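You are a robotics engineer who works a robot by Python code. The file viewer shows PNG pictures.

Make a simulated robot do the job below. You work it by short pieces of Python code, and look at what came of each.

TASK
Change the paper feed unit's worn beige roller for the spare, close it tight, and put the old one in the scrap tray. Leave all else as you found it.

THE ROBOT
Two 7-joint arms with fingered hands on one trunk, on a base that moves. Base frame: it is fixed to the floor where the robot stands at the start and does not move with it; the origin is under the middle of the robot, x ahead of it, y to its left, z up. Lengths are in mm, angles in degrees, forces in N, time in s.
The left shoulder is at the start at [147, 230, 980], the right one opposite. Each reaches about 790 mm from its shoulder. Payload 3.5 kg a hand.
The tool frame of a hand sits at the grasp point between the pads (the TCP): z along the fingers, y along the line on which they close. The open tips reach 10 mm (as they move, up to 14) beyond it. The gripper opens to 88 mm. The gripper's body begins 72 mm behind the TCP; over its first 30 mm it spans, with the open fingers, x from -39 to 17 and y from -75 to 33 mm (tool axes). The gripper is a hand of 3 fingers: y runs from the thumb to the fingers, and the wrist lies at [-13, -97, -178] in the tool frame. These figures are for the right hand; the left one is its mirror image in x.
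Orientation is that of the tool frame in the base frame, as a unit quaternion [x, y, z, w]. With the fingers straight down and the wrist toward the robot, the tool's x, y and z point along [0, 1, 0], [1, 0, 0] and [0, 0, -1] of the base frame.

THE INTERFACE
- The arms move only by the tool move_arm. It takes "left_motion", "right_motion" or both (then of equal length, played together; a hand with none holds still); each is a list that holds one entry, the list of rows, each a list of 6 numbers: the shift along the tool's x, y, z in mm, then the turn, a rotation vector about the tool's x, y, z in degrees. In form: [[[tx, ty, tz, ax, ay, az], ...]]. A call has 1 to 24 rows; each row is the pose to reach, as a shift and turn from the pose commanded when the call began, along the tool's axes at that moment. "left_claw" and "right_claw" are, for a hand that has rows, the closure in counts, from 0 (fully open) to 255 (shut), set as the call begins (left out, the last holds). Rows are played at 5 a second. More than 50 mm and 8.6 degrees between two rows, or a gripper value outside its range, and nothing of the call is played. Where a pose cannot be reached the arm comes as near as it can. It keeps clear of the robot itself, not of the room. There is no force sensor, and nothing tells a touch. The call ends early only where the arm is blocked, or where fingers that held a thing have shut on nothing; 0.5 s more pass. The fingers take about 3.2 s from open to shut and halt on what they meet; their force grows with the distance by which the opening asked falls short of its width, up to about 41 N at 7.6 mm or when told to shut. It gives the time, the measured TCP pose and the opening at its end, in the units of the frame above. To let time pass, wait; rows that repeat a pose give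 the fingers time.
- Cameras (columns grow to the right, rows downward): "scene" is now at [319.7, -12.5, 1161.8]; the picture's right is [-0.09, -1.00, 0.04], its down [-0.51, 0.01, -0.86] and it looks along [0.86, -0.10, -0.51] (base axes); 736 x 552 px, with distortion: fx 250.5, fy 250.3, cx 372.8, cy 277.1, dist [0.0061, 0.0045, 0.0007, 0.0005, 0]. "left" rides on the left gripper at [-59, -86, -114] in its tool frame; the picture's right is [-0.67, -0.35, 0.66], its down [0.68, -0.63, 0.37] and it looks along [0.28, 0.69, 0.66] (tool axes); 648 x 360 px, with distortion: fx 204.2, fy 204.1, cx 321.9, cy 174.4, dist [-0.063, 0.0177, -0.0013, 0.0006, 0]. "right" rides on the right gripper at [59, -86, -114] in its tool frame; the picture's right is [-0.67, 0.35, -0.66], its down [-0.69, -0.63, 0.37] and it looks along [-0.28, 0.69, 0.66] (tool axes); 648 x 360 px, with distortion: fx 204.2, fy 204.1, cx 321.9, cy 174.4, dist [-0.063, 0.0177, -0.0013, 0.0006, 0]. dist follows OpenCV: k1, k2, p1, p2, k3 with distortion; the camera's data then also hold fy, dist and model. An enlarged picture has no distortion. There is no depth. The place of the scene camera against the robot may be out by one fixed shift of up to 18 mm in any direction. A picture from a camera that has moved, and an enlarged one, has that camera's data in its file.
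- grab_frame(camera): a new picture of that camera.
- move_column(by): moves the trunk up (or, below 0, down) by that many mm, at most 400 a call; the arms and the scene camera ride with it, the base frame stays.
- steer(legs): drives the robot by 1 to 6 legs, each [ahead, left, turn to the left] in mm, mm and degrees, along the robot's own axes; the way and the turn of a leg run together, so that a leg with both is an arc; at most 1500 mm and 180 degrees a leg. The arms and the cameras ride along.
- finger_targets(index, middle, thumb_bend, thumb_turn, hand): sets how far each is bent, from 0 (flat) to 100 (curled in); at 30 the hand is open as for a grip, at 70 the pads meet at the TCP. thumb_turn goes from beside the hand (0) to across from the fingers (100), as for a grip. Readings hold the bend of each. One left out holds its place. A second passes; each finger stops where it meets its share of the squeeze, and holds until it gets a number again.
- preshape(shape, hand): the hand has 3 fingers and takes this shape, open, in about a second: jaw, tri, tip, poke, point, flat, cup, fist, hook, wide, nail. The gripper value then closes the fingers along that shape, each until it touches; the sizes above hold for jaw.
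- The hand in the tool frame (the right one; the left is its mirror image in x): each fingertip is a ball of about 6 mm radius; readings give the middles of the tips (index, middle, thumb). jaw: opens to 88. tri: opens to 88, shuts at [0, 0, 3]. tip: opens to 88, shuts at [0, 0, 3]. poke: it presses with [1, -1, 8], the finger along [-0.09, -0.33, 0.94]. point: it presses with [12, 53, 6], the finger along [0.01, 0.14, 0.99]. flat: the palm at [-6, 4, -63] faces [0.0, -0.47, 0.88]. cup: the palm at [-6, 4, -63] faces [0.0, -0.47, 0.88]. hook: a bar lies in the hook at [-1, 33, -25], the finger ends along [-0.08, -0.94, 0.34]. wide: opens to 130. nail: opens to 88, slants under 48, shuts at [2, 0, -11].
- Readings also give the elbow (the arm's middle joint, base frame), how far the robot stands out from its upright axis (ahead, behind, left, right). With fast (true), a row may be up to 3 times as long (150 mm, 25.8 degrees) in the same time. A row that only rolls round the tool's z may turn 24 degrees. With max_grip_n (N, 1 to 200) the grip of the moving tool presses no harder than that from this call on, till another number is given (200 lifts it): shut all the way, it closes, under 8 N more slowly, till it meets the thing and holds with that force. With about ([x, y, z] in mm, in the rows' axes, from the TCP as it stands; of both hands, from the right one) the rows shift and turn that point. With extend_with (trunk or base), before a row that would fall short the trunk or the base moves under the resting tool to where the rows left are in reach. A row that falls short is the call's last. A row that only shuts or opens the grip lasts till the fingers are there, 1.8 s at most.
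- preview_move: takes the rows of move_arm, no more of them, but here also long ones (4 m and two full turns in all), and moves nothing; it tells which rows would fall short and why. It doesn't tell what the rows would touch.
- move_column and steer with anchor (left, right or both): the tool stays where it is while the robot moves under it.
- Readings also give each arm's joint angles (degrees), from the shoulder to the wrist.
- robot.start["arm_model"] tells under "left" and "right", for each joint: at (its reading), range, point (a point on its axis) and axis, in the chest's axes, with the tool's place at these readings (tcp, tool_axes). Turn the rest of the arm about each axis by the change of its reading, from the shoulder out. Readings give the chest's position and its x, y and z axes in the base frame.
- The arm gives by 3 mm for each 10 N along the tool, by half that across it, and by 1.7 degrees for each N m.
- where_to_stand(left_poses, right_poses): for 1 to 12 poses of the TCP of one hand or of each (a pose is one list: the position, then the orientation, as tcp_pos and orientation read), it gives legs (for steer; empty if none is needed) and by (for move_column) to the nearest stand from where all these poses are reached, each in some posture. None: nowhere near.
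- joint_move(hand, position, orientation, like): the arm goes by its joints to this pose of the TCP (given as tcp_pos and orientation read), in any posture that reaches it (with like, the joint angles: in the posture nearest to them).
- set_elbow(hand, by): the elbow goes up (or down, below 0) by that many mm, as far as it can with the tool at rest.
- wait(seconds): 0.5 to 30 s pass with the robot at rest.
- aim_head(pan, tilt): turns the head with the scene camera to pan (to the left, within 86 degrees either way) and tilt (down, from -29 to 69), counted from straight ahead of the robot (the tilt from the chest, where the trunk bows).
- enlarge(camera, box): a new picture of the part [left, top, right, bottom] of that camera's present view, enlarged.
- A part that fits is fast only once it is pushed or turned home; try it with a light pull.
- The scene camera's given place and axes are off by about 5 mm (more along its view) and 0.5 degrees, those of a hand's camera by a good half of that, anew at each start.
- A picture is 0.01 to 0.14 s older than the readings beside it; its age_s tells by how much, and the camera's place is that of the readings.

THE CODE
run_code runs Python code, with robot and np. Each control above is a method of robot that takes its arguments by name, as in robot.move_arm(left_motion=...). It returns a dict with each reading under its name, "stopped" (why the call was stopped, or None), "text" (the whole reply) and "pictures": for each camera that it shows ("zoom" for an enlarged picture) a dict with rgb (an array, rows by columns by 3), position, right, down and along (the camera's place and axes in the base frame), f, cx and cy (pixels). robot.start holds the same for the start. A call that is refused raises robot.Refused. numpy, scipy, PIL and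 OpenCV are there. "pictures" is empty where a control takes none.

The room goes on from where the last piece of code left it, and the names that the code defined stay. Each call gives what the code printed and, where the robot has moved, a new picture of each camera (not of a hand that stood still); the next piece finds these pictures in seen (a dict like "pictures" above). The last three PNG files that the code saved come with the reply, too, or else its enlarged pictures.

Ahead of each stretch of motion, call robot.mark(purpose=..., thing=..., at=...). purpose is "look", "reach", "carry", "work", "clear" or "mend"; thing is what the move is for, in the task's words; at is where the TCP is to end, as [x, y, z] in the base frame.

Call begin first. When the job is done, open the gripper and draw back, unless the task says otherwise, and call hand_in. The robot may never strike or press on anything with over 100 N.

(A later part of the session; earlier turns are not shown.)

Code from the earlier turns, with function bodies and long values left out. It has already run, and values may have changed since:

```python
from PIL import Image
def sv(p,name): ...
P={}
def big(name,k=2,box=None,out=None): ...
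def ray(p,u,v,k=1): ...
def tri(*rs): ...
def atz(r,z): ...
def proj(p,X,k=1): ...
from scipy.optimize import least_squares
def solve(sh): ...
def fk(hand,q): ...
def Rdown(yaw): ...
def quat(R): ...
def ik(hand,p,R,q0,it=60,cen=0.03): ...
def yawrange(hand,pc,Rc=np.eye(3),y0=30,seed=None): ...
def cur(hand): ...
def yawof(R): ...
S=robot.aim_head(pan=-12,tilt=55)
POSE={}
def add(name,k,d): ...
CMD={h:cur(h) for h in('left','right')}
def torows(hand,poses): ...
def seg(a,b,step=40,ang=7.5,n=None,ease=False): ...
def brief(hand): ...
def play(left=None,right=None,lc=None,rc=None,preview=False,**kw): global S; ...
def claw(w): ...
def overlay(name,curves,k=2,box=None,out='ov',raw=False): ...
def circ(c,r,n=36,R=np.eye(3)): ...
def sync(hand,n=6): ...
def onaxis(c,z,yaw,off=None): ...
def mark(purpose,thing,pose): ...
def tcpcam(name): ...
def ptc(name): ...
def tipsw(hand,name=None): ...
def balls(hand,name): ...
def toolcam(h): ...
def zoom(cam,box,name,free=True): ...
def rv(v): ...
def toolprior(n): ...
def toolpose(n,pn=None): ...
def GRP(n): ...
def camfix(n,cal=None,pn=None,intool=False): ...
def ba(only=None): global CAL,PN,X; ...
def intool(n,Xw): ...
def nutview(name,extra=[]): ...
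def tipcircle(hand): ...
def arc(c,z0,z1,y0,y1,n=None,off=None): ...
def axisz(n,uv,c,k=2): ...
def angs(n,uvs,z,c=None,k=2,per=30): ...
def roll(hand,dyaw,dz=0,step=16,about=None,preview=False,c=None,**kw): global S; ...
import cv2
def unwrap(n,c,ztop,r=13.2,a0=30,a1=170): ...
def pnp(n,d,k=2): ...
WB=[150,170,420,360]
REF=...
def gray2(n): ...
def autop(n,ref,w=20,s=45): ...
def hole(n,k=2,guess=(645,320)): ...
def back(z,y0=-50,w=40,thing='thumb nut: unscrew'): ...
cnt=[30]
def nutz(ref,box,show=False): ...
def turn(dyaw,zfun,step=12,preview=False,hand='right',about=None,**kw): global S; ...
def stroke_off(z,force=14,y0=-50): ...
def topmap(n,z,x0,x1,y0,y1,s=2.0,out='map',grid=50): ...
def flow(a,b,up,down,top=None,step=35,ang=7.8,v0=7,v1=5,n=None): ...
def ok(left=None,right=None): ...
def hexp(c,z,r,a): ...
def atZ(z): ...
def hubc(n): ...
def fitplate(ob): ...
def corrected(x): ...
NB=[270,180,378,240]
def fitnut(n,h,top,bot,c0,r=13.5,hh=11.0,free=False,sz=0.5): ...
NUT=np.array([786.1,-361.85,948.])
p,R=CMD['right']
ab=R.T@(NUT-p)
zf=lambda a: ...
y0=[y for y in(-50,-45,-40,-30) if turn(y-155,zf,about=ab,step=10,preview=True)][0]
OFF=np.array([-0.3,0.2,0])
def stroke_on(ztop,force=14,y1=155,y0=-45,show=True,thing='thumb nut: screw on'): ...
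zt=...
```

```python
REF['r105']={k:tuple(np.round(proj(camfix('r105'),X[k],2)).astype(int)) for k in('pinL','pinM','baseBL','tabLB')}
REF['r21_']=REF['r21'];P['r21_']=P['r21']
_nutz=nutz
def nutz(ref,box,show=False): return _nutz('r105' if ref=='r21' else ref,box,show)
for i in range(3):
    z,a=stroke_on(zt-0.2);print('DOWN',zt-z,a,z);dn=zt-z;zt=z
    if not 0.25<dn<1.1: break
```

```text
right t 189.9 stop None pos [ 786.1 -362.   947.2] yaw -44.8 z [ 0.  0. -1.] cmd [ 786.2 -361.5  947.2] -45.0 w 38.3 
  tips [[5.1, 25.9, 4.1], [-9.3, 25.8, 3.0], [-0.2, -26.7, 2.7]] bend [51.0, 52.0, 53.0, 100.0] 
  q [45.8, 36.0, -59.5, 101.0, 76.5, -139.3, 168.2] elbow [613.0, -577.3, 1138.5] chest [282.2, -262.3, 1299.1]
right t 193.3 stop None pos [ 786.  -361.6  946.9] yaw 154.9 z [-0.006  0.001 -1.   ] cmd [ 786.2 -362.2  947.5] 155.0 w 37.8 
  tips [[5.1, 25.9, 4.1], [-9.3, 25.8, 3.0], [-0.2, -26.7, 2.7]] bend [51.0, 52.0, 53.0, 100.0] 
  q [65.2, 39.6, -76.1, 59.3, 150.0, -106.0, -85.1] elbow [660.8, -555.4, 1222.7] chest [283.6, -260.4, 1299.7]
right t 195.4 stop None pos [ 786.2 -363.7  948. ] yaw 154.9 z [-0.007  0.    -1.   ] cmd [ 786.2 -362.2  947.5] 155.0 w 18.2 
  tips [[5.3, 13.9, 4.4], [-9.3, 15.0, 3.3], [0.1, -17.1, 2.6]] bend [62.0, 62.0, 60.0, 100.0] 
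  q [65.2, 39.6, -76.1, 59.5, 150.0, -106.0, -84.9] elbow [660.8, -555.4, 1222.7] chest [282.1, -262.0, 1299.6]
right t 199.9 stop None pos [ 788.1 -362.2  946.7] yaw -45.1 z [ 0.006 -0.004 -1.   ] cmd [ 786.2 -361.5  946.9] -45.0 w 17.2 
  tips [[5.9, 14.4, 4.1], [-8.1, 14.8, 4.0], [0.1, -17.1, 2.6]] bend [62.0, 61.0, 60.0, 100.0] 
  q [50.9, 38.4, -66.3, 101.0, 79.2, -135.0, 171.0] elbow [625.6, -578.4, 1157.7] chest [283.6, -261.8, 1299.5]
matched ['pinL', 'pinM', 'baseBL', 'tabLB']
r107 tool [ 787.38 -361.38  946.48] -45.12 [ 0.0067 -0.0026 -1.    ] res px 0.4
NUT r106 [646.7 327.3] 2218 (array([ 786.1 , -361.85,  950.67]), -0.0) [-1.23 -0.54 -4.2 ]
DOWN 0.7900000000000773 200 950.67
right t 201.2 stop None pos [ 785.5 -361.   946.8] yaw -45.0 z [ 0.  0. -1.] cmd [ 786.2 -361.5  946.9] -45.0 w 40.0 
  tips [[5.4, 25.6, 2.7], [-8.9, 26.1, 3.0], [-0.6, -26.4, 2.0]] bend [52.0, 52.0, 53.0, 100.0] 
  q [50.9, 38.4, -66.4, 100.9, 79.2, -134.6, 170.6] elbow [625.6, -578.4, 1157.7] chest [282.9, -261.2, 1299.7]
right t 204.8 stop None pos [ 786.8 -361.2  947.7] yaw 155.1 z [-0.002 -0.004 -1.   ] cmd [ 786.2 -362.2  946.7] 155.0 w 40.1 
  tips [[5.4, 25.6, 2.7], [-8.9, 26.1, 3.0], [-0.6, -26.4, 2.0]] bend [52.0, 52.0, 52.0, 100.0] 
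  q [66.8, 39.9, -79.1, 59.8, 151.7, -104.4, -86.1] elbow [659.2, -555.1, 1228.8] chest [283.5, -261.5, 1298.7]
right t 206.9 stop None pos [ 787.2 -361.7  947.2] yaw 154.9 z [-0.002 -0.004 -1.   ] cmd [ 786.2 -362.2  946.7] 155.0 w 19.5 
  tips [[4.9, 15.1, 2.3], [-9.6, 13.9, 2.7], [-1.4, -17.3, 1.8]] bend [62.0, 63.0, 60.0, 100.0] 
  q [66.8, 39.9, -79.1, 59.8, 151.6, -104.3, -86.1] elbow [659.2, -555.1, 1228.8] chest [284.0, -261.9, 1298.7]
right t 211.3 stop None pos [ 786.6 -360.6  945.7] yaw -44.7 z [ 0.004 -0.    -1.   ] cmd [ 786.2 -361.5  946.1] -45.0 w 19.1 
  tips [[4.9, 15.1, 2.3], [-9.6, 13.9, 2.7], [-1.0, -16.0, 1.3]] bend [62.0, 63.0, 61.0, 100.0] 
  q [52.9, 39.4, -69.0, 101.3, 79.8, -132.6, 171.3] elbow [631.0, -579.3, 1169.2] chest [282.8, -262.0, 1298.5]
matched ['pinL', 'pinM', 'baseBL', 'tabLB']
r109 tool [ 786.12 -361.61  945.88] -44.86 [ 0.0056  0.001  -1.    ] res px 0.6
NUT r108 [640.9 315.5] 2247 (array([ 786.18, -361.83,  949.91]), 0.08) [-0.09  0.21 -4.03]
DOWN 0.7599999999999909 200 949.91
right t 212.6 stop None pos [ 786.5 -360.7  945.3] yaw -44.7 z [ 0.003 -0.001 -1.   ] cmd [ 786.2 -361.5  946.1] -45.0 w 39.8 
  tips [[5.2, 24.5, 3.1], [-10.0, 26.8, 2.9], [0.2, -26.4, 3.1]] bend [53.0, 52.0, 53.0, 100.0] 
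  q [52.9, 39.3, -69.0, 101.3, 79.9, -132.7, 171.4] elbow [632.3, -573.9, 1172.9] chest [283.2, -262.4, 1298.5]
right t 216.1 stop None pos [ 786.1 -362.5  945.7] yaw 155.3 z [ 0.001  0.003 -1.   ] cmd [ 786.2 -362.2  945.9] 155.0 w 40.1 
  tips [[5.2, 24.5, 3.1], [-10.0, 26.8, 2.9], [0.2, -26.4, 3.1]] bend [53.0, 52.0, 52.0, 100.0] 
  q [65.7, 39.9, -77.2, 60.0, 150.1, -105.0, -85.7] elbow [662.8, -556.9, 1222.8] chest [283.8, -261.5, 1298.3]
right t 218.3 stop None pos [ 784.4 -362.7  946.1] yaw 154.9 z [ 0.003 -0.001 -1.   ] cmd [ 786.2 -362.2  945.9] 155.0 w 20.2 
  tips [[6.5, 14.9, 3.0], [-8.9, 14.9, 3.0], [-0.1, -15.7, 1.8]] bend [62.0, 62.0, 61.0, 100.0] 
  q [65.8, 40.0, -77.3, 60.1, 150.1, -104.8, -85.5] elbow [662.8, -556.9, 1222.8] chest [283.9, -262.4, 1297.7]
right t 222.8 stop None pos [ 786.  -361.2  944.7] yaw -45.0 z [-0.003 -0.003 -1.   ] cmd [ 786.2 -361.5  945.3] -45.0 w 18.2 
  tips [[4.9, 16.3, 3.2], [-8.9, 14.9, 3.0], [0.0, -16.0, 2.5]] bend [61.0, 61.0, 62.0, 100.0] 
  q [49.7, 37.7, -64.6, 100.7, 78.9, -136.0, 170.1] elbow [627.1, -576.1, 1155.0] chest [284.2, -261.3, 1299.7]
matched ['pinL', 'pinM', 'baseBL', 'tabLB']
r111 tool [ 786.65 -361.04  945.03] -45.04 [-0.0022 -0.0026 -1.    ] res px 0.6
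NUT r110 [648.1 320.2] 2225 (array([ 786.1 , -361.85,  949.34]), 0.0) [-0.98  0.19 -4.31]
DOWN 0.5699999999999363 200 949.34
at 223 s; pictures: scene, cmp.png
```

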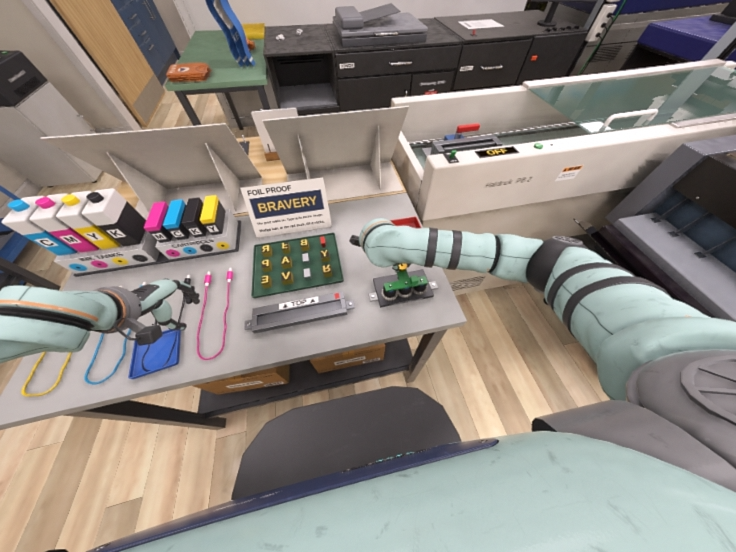

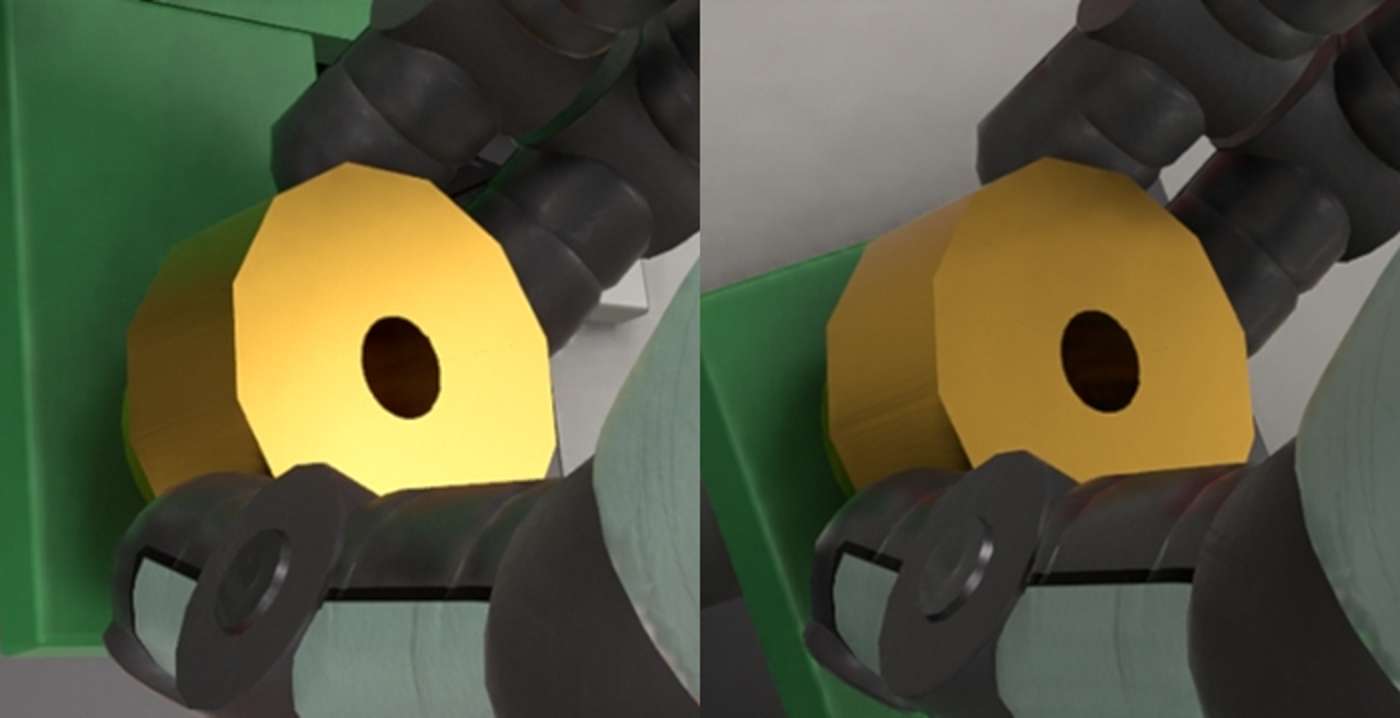

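```python
z,a=stroke_on(zt);print('DOWN',zt-z,a,z);zt=z
```

```text
right t 224.1 stop None pos [ 786.9 -362.   944.7] yaw -44.7 z [-0.004 -0.002 -1.   ] cmd [ 786.2 -361.5  945.3] -45.0 w 38.4 
  tips [[5.5, 25.6, 3.3], [-9.5, 25.9, 4.2], [0.3, -26.6, 3.4]] bend [52.0, 52.0, 53.0, 100.0] 
  q [49.7, 37.7, -64.7, 100.6, 78.6, -135.7, 169.8] elbow [623.5, -575.4, 1150.9] chest [283.0, -261.7, 1298.5]
right t 227.7 stop None pos [ 785.3 -361.5  945. ] yaw 155.0 z [-0.004 -0.    -1.   ] cmd [ 786.2 -362.2  945.5] 155.0 w 38.4 
  tips [[5.5, 25.6, 3.3], [-9.5, 25.9, 4.2], [0.3, -26.6, 3.4]] bend [52.0, 52.0, 53.0, 100.0] 
  q [65.7, 39.4, -77.3, 59.1, 150.4, -105.3, -85.7] elbow [661.9, -551.6, 1223.3] chest [283.3, -261.9, 1298.9]
right t 229.8 stop None pos [ 787.  -362.7  944.8] yaw 154.9 z [-0.003 -0.002 -1.   ] cmd [ 786.2 -362.2  945.5] 155.0 w 19.3 
  tips [[6.1, 14.4, 3.4], [-10.0, 14.1, 3.2], [0.3, -17.2, 1.9]] bend [62.0, 63.0, 61.0, 100.0] 
  q [65.8, 39.4, -77.4, 59.1, 150.3, -105.2, -85.6] elbow [661.9, -551.6, 1223.3] chest [283.2, -262.3, 1299.3]
right t 234.2 stop None pos [ 786.  -361.5  943.9] yaw -45.0 z [-0.004 -0.002 -1.   ] cmd [ 786.2 -361.5  944.9] -45.0 w 19.2 
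  tips [[5.3, 16.1, 3.3], [-9.0, 13.3, 3.0], [-0.1, -16.0, 2.1]] bend [62.0, 63.0, 60.0, 100.0] 
  q [52.0, 38.9, -68.1, 100.7, 79.2, -132.8, 170.5] elbow [628.1, -575.2, 1164.2] chest [282.1, -261.7, 1299.4]
matched ['pinL', 'pinM', 'baseBL', 'tabLB']
r113 tool [ 785.63 -361.95  943.69] -44.91 [-0.0016 -0.0003 -1.    ] res px 1.2
NUT r112 [644.6 309.4] 2269 (array([ 786.13, -361.85,  948.83]), 0.03) [ 0.42  0.28 -5.14]
DOWN 0.5099999999999909 200 948.83
at 234 s; pictures: scene, cmp.png
```

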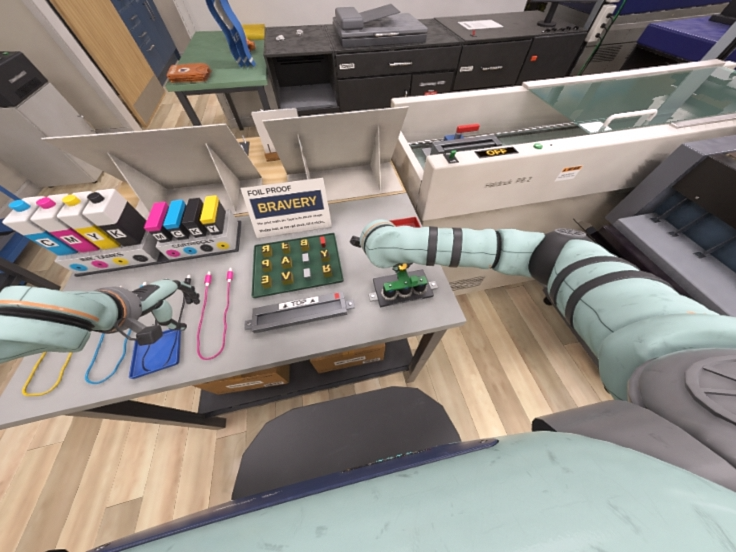

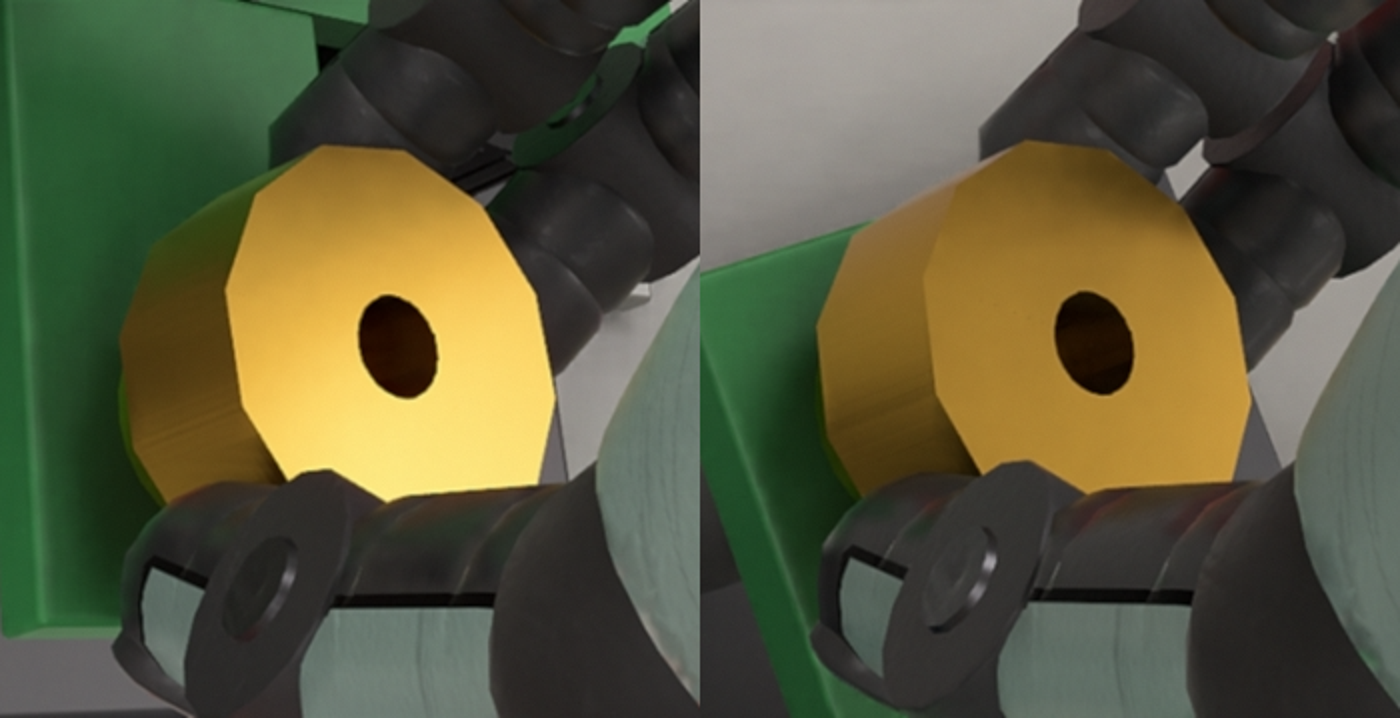

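```python
def nutang(n):
    im=cv2.resize(P[n]['rgb'],None,fx=2,fy=2,interpolation=cv2.INTER_CUBIC).astype(int)
    m=((im[...,0]-im[...,2])>45).astype(np.uint8)
    cs,_=cv2.findContours(m,cv2.RETR_EXTERNAL,cv2.CHAIN_APPROX_NONE)
    c=[c for c in cs if cv2.pointPolygonTest(c,(600,360),False)>0][0][:,0]
    g=cv2.GaussianBlur(im[260:460,500:700,0].astype(float),(0,0),2);nn,lab,st,ce=cv2.connectedComponentsWithStats((g<0.6*np.median(g)).astype(np.uint8))
    h=ce[min([i for i in range(1,nn) if st[i,4]>1500],key=lambda i:np.linalg.norm(ce[i]-100))]+[500,260]
    cam=camfix(n,intool=True);f=lambda uv:(lambda o,d:o+d*(-4.3-o[2])/d[2])(*ray(cam,*uv,2))
    c0=f(h);q=np.array([f(u) for u in c])-c0;a=np.degrees(np.arctan2(q[:,0],q[:,1]));r=np.hypot(q[:,0],q[:,1])
    k=(a>-85)&(a<45)&(r>11.5)&(r<15);q=q[k,:2]
    def res(x):
        d=q-x[2:];a=np.degrees(np.arctan2(d[:,0],d[:,1]));return np.hypot(*d.T)*np.cos(np.radians((a-x[0])%30-15))-x[1]
    s=min([least_squares(res,[p,13.1,0,0],loss='soft_l1',f_scale=0.05) for p in(0,10,20)],key=lambda s:s.cost)
    yw=yawof(POSE[n][1])
    print(n,'corner in hand %.1f  world %.1f  hand yaw %.1f'%(s.x[0]%30,(s.x[0]+yw)%30,yw),'centre',(c0[:2]+s.x[2:]).round(2),'rms',s.fun.std().round(3));return s.x[0]%30
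nutang('rA');nutang('rB');nutang('r12')
thing='thumb nut: tighten';zg=945.0
mark('work',thing,onaxis(NUT,zg,155))
play(right=[CMD['right']],rc=claw(40))
assert S['right_grip_width']>32 and turn(200,lambda a:0,16,True)
turn(200,lambda a:0,16)
OFF=np.array([0.2,0.2,0])
mark('work',thing,onaxis(NUT,zg,50))
play(right=[onaxis(NUT,zg,155)]*5,rc=255,max_grip_n=24)
zoom('right',NB,'rA',free=False);nutang('rA')
def tight(dy,step=9):
    assert turn(dy,lambda a:0,step,True)
    turn(dy,lambda a:0,step);zoom('right',NB,'rB',free=False)
    Image.fromarray(np.hstack([P['rA']['rgb'][:,100:450],P['rB']['rgb'][:,100:450]])).resize((1400,718),Image.BICUBIC).save('cmp.png')
    return nutang('rB')
tight(-105)
```

```text
rA corner in hand 25.5  world 0.4  hand yaw 154.9 centre [-0.67  1.14] rms 0.035
rB corner in hand 23.4  world 8.4  hand yaw -45.0 centre [-0.34  1.1 ] rms 0.075
r12 corner in hand 6.0  world 15.9  hand yaw -50.1 centre [-2.83 -0.24] rms 0.037
right t 235.5 stop None pos [ 785.5 -361.2  944.1] yaw -44.8 z [-0.001 -0.003 -1.   ] cmd [ 786.2 -361.5  944.9] -45.0 w 39.6 
  tips [[5.7, 24.4, 2.5], [-9.2, 25.1, 3.4], [-0.1, -27.1, 3.2]] bend [52.0, 52.0, 53.0, 100.0] 
  q [52.1, 38.8, -68.1, 100.6, 79.4, -133.1, 170.6] elbow [631.1, -574.7, 1166.8] chest [282.4, -261.5, 1299.4]
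right t 239.0 stop None pos [ 786.3 -363.4  945.4] yaw 155.1 z [ 0.001  0.003 -1.   ] cmd [ 786.2 -362.2  944.9] 155.0 w 39.4 
  tips [[5.7, 24.4, 2.5], [-9.2, 25.1, 3.4], [-0.1, -27.1, 3.2]] bend [52.0, 51.0, 52.0, 100.0] 
  q [65.5, 39.8, -76.8, 59.7, 150.0, -105.2, -85.7] elbow [660.3, -557.3, 1220.9] chest [283.3, -262.1, 1298.1]
right t 241.5 stop None pos [ 786.5 -361.4  945.7] yaw 154.8 z [-0.002 -0.001 -1.   ] cmd [ 786.4 -361.8  945. ] 155.0 w 19.1 
  tips [[4.3, 16.5, 3.5], [-9.0, 13.8, 3.3], [0.7, -16.6, 2.0]] bend [61.0, 63.0, 61.0, 100.0] 
  q [65.6, 39.6, -76.9, 59.5, 149.9, -105.1, -85.5] elbow [658.8, -556.8, 1225.6] chest [283.5, -262.5, 1298.0]
rA corner in hand 3.7  world 8.6  hand yaw 154.8 centre [-0.18  0.28] rms 0.03
right t 244.8 stop None pos [ 786.7 -363.2  945.1] yaw 50.1 z [ 0.001  0.002 -1.   ] cmd [ 786.1 -362.1  945. ] 50.0 w 17.6 
  tips [[5.9, 16.2, 2.6], [-10.0, 13.0, 2.2], [-1.3, -14.6, 1.9]] bend [61.0, 64.0, 61.0, 100.0] 
  q [58.7, 63.7, -83.5, 105.9, 60.8, -35.9, 42.5] elbow [610.9, -673.9, 1249.8] chest [283.0, -262.6, 1300.2]
rB corner in hand 13.0  world 3.1  hand yaw 50.1 centre [0.4  0.74] rms 0.044
at 245 s; pictures: scene, right, cmp.png
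```

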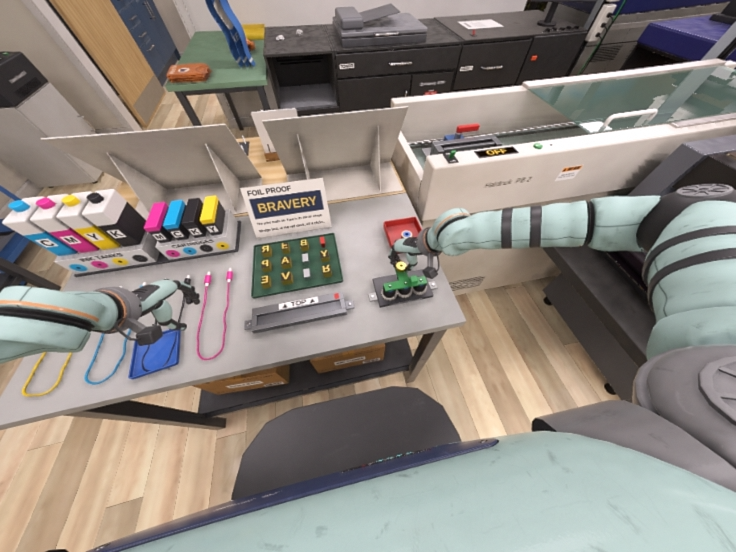

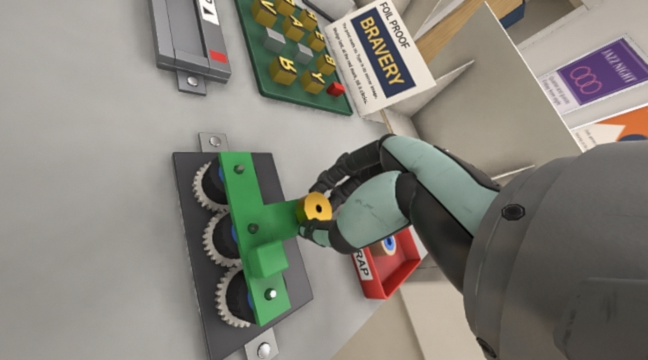

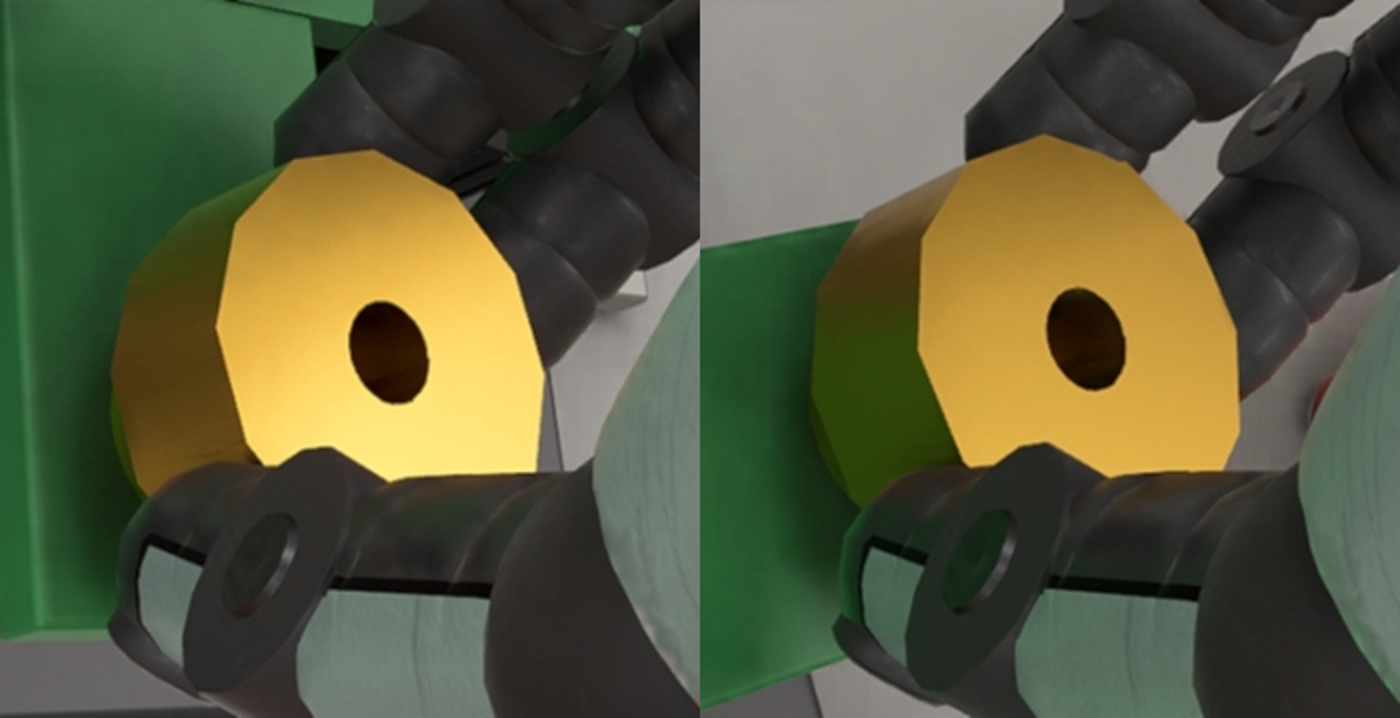

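```python
mark('work','thumb nut: tighten',onaxis(NUT,zg,28))
P['rA']=P['rB']
assert turn(-22,lambda a:0,5,True)
turn(-22,lambda a:0,5,right_claw=255,max_grip_n=36)
def after():
    zoom('right',NB,'rB',free=False)
    Image.fromarray(np.hstack([P['rA']['rgb'][:,100:450],P['rB']['rgb'][:,100:450]])).resize((1400,718),Image.BICUBIC).save('cmp.png')
    try: nutang('rB')
    except Exception as e: print('angle fit failed',e)
after()
zoom('right',[140,130,440,360],'r120',free=False);big('r120')
```

```text
right t 246.4 stop None pos [ 786.6 -364.2  945.1] yaw 28.0 z [ 0.005  0.004 -1.   ] cmd [ 786.  -362.1  945. ] 28.0 w 15.4 
  tips [[3.1, 16.5, 3.0], [-11.9, 10.9, 2.3], [1.6, -14.4, 2.3]] bend [61.0, 66.0, 61.0, 100.0] 
  q [50.7, 60.5, -73.9, 111.1, 47.6, -58.4, 78.4] elbow [600.0, -671.3, 1220.0] chest [282.5, -263.0, 1300.2]
rB corner in hand 7.6  world 5.6  hand yaw 28.0 centre [1.37 0.61] rms 0.334
at 246 s; pictures: scene, right, cmp.png, r120.png
```

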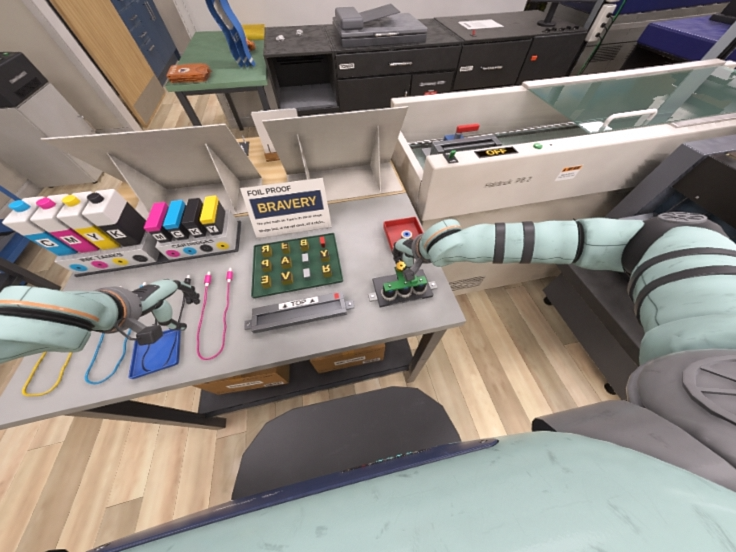

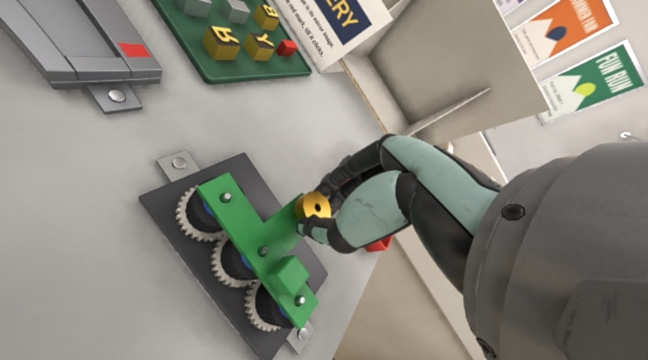

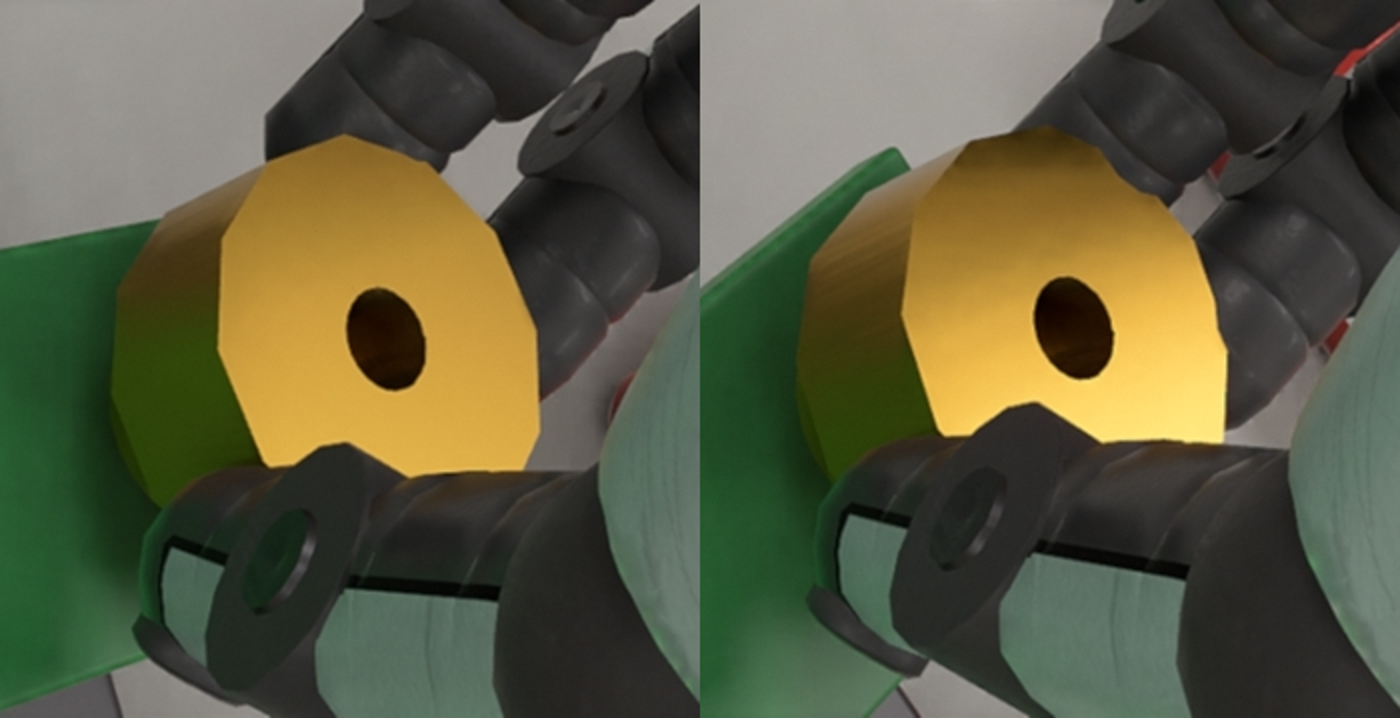

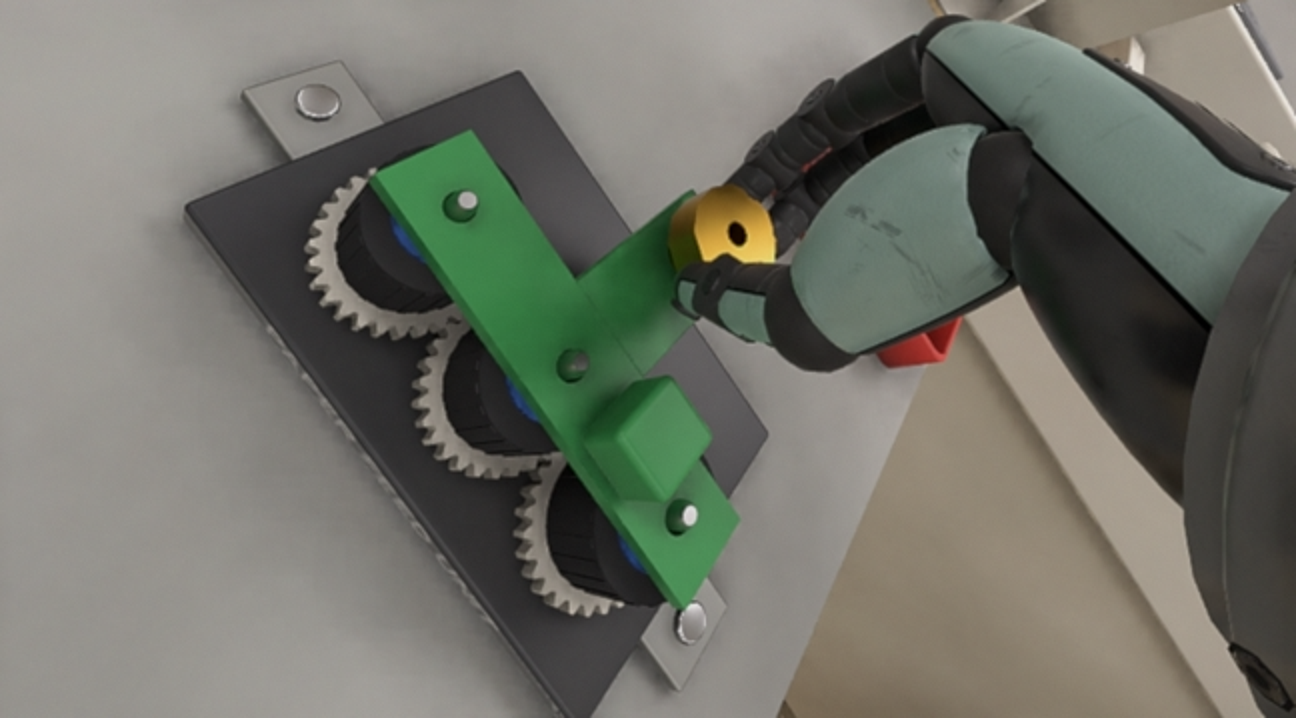

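```python
d=dict(pinL=(467,201),pinM=(579,363),pinR=(689,514),baseBL=(521,71),baseFL=(186,206),baseBR=(769,433),tabLB=(342,61),tabLF=(245,91),tabRF=(680,689),tabRB=(727,607))
REF['r120']=d;pnp('r120',d);print(axisz('rB',(574,328),X['nut']),axisz('r120',(737.5,233.5),X['nut']))
print(angs('rB',[(402,315),(417,213),(468,141),(549,127)],948.3,(574,328)))
pnp('r17',dict(pinL=(473,221),pinM=(652,359),pinR=(803,474),baseFL=(104,296),baseFR=(722,682),baseBR=(842,320),tabLB=(230,38),tabLF=(115,120)));print('earlier, 77 deg into stroke 2',axisz('r16',(667,348),X['nut']))
P['rA']=P['rB']
mark('work','thumb nut: tighten',onaxis(NUT,zg,13))
assert turn(-15,lambda a:0,5,True)
turn(-15,lambda a:0,5);after()
```

```text
r120 tool [ 785.95 -363.74  944.94] 27.95 [ 0.0033  0.0056 -1.    ] res px 1.5
(array([ 786.08, -362.02,  948.98]), -0.17) (array([ 786.11, -361.79,  949.05]), 0.06)
(array([4.9, 5.5, 5.5, 4.6]), array([13.57, 13.34, 13.62, 13.49]), array([ 786.73, -362.08,  948.3 ]))
r17 tool [ 784.5  -356.64  946.36] 11.96 [ 0.0014 -0.0041 -1.    ] res px 0.9
earlier, 77 deg into stroke 2 (array([ 786.1 , -361.84,  949.02]), 0.01)
right t 247.6 stop None pos [ 786.7 -362.3  944.2] yaw 13.1 z [ 0.005  0.003 -1.   ] cmd [ 786.  -362.1  945. ] 13.0 w 15.5 
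  tips [[3.1, 16.5, 3.0], [-10.2, 12.4, 3.2], [-3.9, -15.1, 2.2]] bend [62.0, 64.0, 60.0, 100.0] 
  q [49.5, 56.8, -72.2, 112.5, 47.4, -74.6, 98.5] elbow [602.7, -657.6, 1204.6] chest [282.1, -262.0, 1299.2]
rB corner in hand 18.4  world 1.5  hand yaw 13.1 centre [-0.04  0.88] rms 0.31
at 248 s; pictures: scene, right, cmp.png
```

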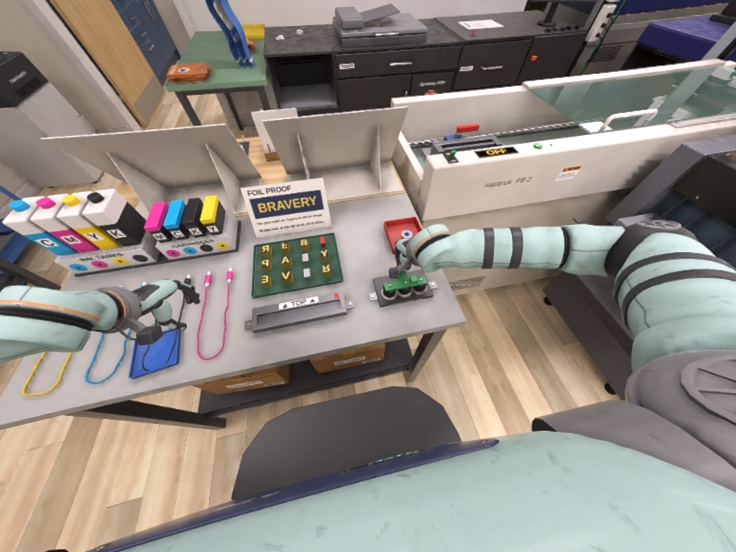

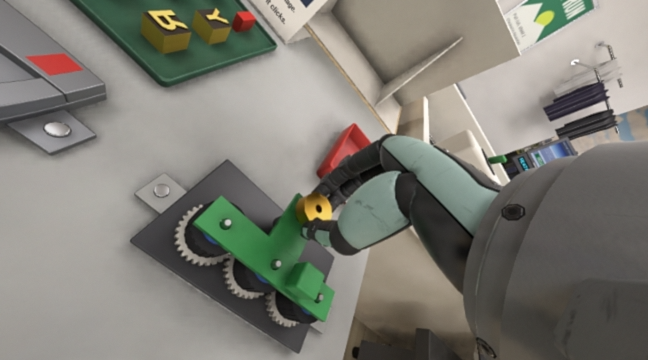

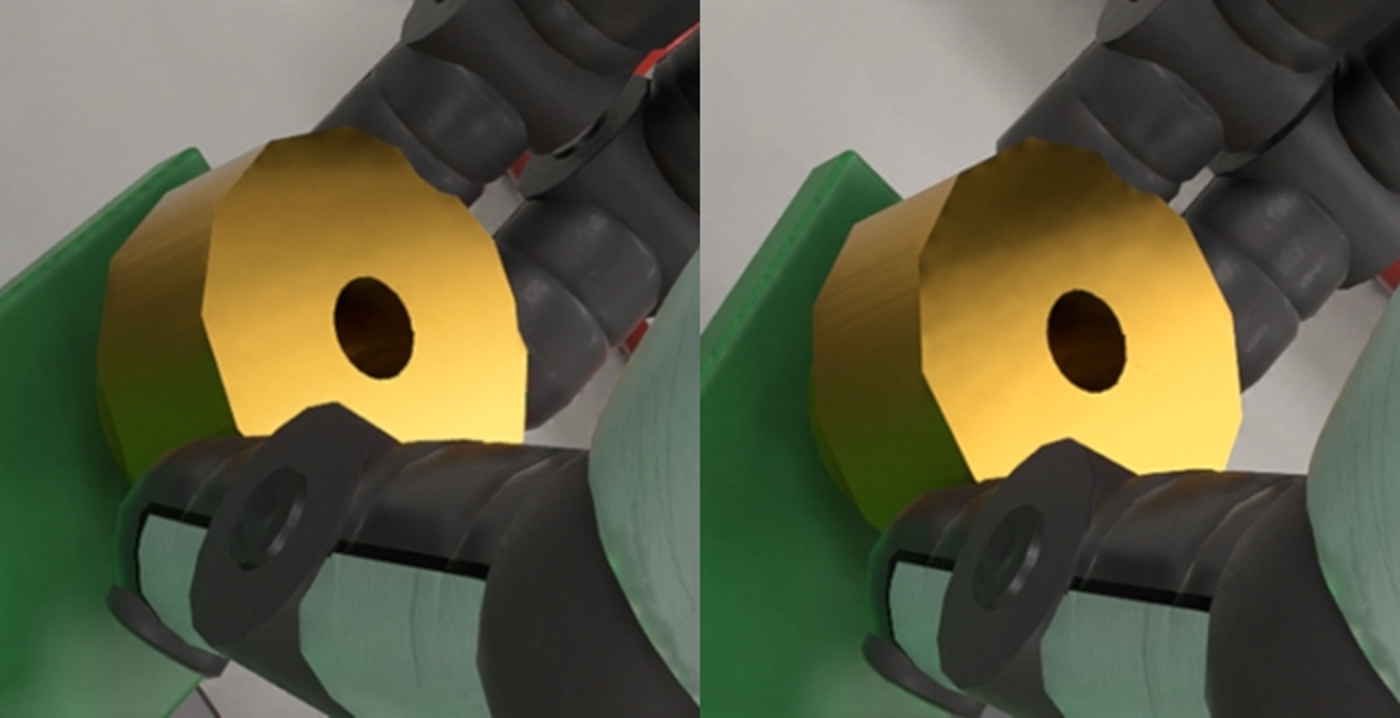

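```python
print(angs('rB',[(421,368),(420,262),(459,177),(529,137),(742,412),(734,318)],948.8,(586.5,340.5)))
P['rA']=P['rB']
mark('work','thumb nut: tighten',onaxis(NUT,zg,-7))
assert turn(-20,lambda a:0,5,True)
turn(-20,lambda a:0,5);after();ptc('rB')
zoom('right',WB,'r121',free=False);big('r121')
```

```text
(array([ 0.1,  1.8,  1.8,  1.5,  2.3, 29.6]), array([13.56, 13.27, 13.28, 13.5 , 13.51, 13.67]), array([ 787.01, -361.71,  948.8 ]))
right t 249.1 stop None pos [ 785.1 -363.9  944.3] yaw -6.8 z [ 0.001  0.001 -1.   ] cmd [ 785.9 -362.   945. ] -7.0 w 15.4 
  tips [[4.9, 15.5, 3.1], [-9.8, 12.1, 2.0], [0.2, -14.2, 1.8]] bend [62.0, 66.0, 60.0, 100.0] 
  q [49.1, 50.7, -70.1, 111.2, 53.6, -96.3, 122.5] elbow [612.2, -635.4, 1184.6] chest [281.3, -263.2, 1299.0]
rB corner in hand 16.6  world 9.8  hand yaw -6.8 centre [0.66 0.26] rms 0.325
tcp by camera [ 785.9 -363.6  944.6] -6.84 [ 0.0025  0.0038 -1.    ]
at 249 s; pictures: scene, right, cmp.png, r121.png
```

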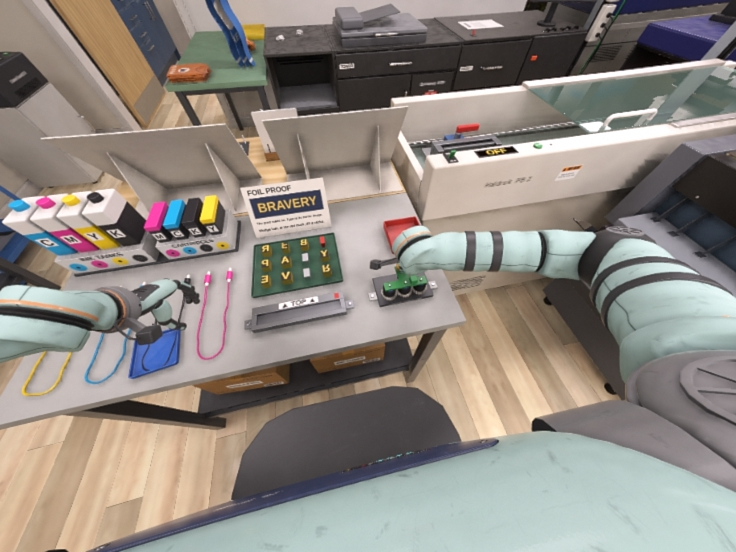

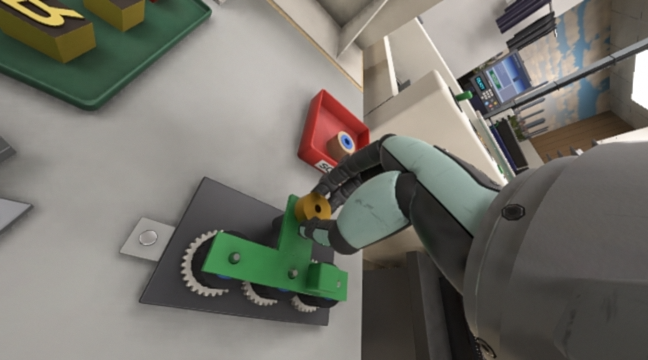

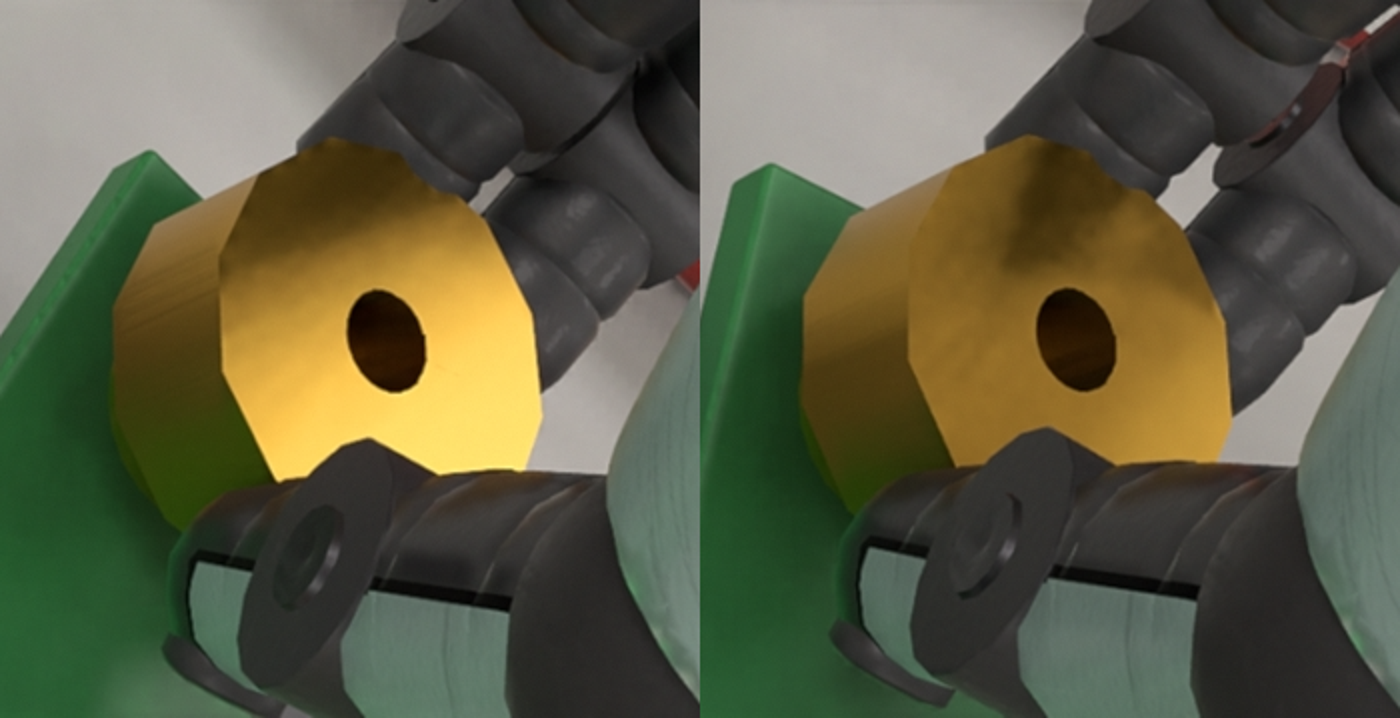

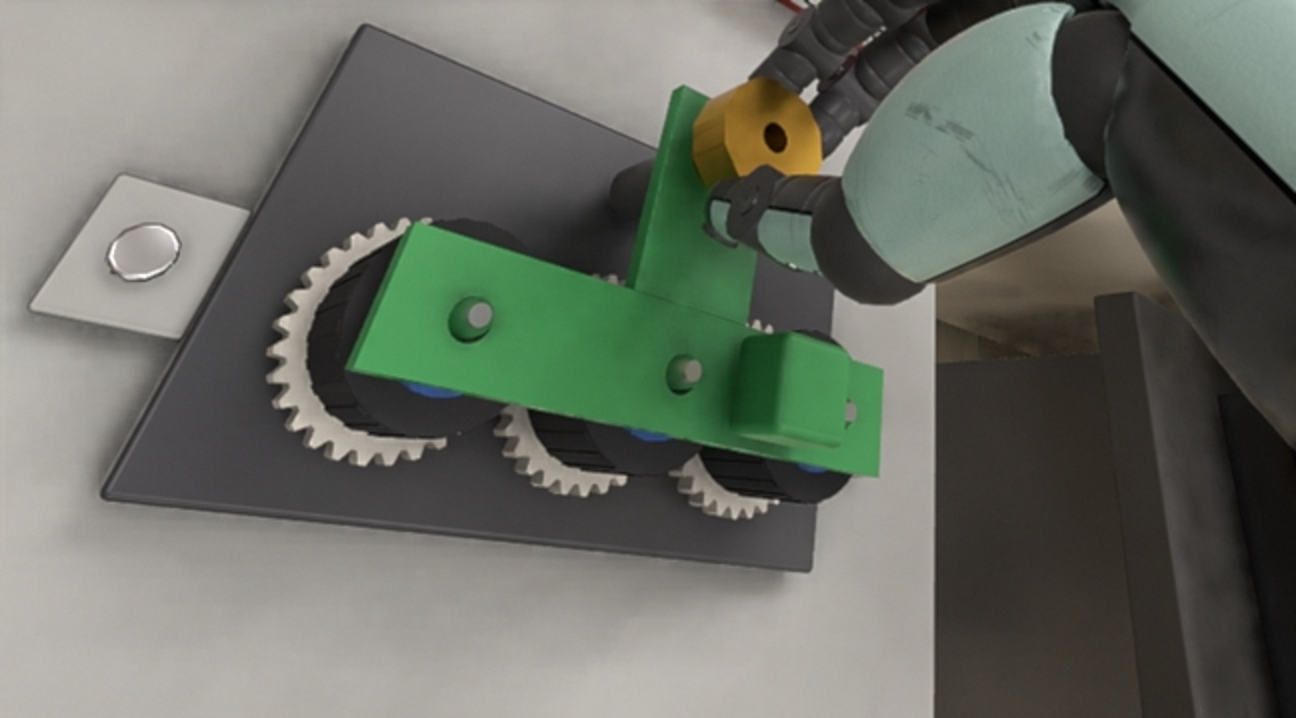

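```python
d=dict(pinL=(480,316),pinM=(694,371),pinR=(851,412),baseBL=(365,25),baseFL=(103,492),baseFR=(812,568),tabLB=(122,174),tabLF=(31,307))
pnp('r121',d);print(axisz('rB',(576.5,339.5),X['nut']))
pnp('r15',dict(pinL=(511,351),pinM=(718,387),pinR=(869,414),baseBL=(371,54),baseFL=(144,541),baseFR=(831,557),tabLB=(135,222),tabLF=(55,364)));print('earlier',axisz('r14',(662,341),X['nut']))
P['rA']=P['rB']
mark('work','thumb nut: tighten',onaxis(NUT,zg,-45))
assert turn(-38,lambda a:0,7,True)
turn(-38,lambda a:0,7);after();ptc('rB');print(nutz('r21',WB))
```

```text
r121 tool [ 785.52 -362.9   944.54] -6.82 [ 0.0004  0.0028 -1.    ] res px 2.3
(array([ 786.  , -361.97,  948.63]), -0.15)
r15 tool [ 786.57 -358.19  945.3 ] -9.99 [-0.0013 -0.0045 -1.    ] res px 2.5
earlier (array([ 785.86, -362.07,  948.91]), -0.33)
right t 250.9 stop None pos [ 785.  -362.7  944.4] yaw -45.0 z [ 0.004  0.002 -1.   ] cmd [ 785.8 -361.8  945. ] -45.0 w 15.1 
  tips [[4.9, 15.5, 3.1], [-9.8, 12.1, 2.0], [-0.5, -15.3, 1.9]] bend [62.0, 65.0, 60.0, 100.0] 
  q [48.8, 37.6, -63.9, 100.8, 77.7, -135.9, 169.7] elbow [620.9, -579.0, 1148.4] chest [280.2, -262.9, 1298.9]
rB corner in hand 16.7  world 1.7  hand yaw -45.0 centre [1.  0.5] rms 0.347
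tcp by camera [ 784.7 -363.8  943.9] -45.02 [ 0.0039  0.0023 -0.9999]
matched ['pinL', 'pinM', 'baseBL', 'tabLB']
r115 tool [ 784.81 -362.52  943.99] -45.03 [ 0.0043  0.0018 -1.    ] res px 0.6
NUT r114 [633.7 303.3] 2262 (array([ 786.2 , -361.83,  948.34]), 0.1) [ 1.49  0.5  -4.34]
(np.float64(948.34), np.float64(943.9909619384525))
at 251 s; pictures: scene, right, cmp.png
```

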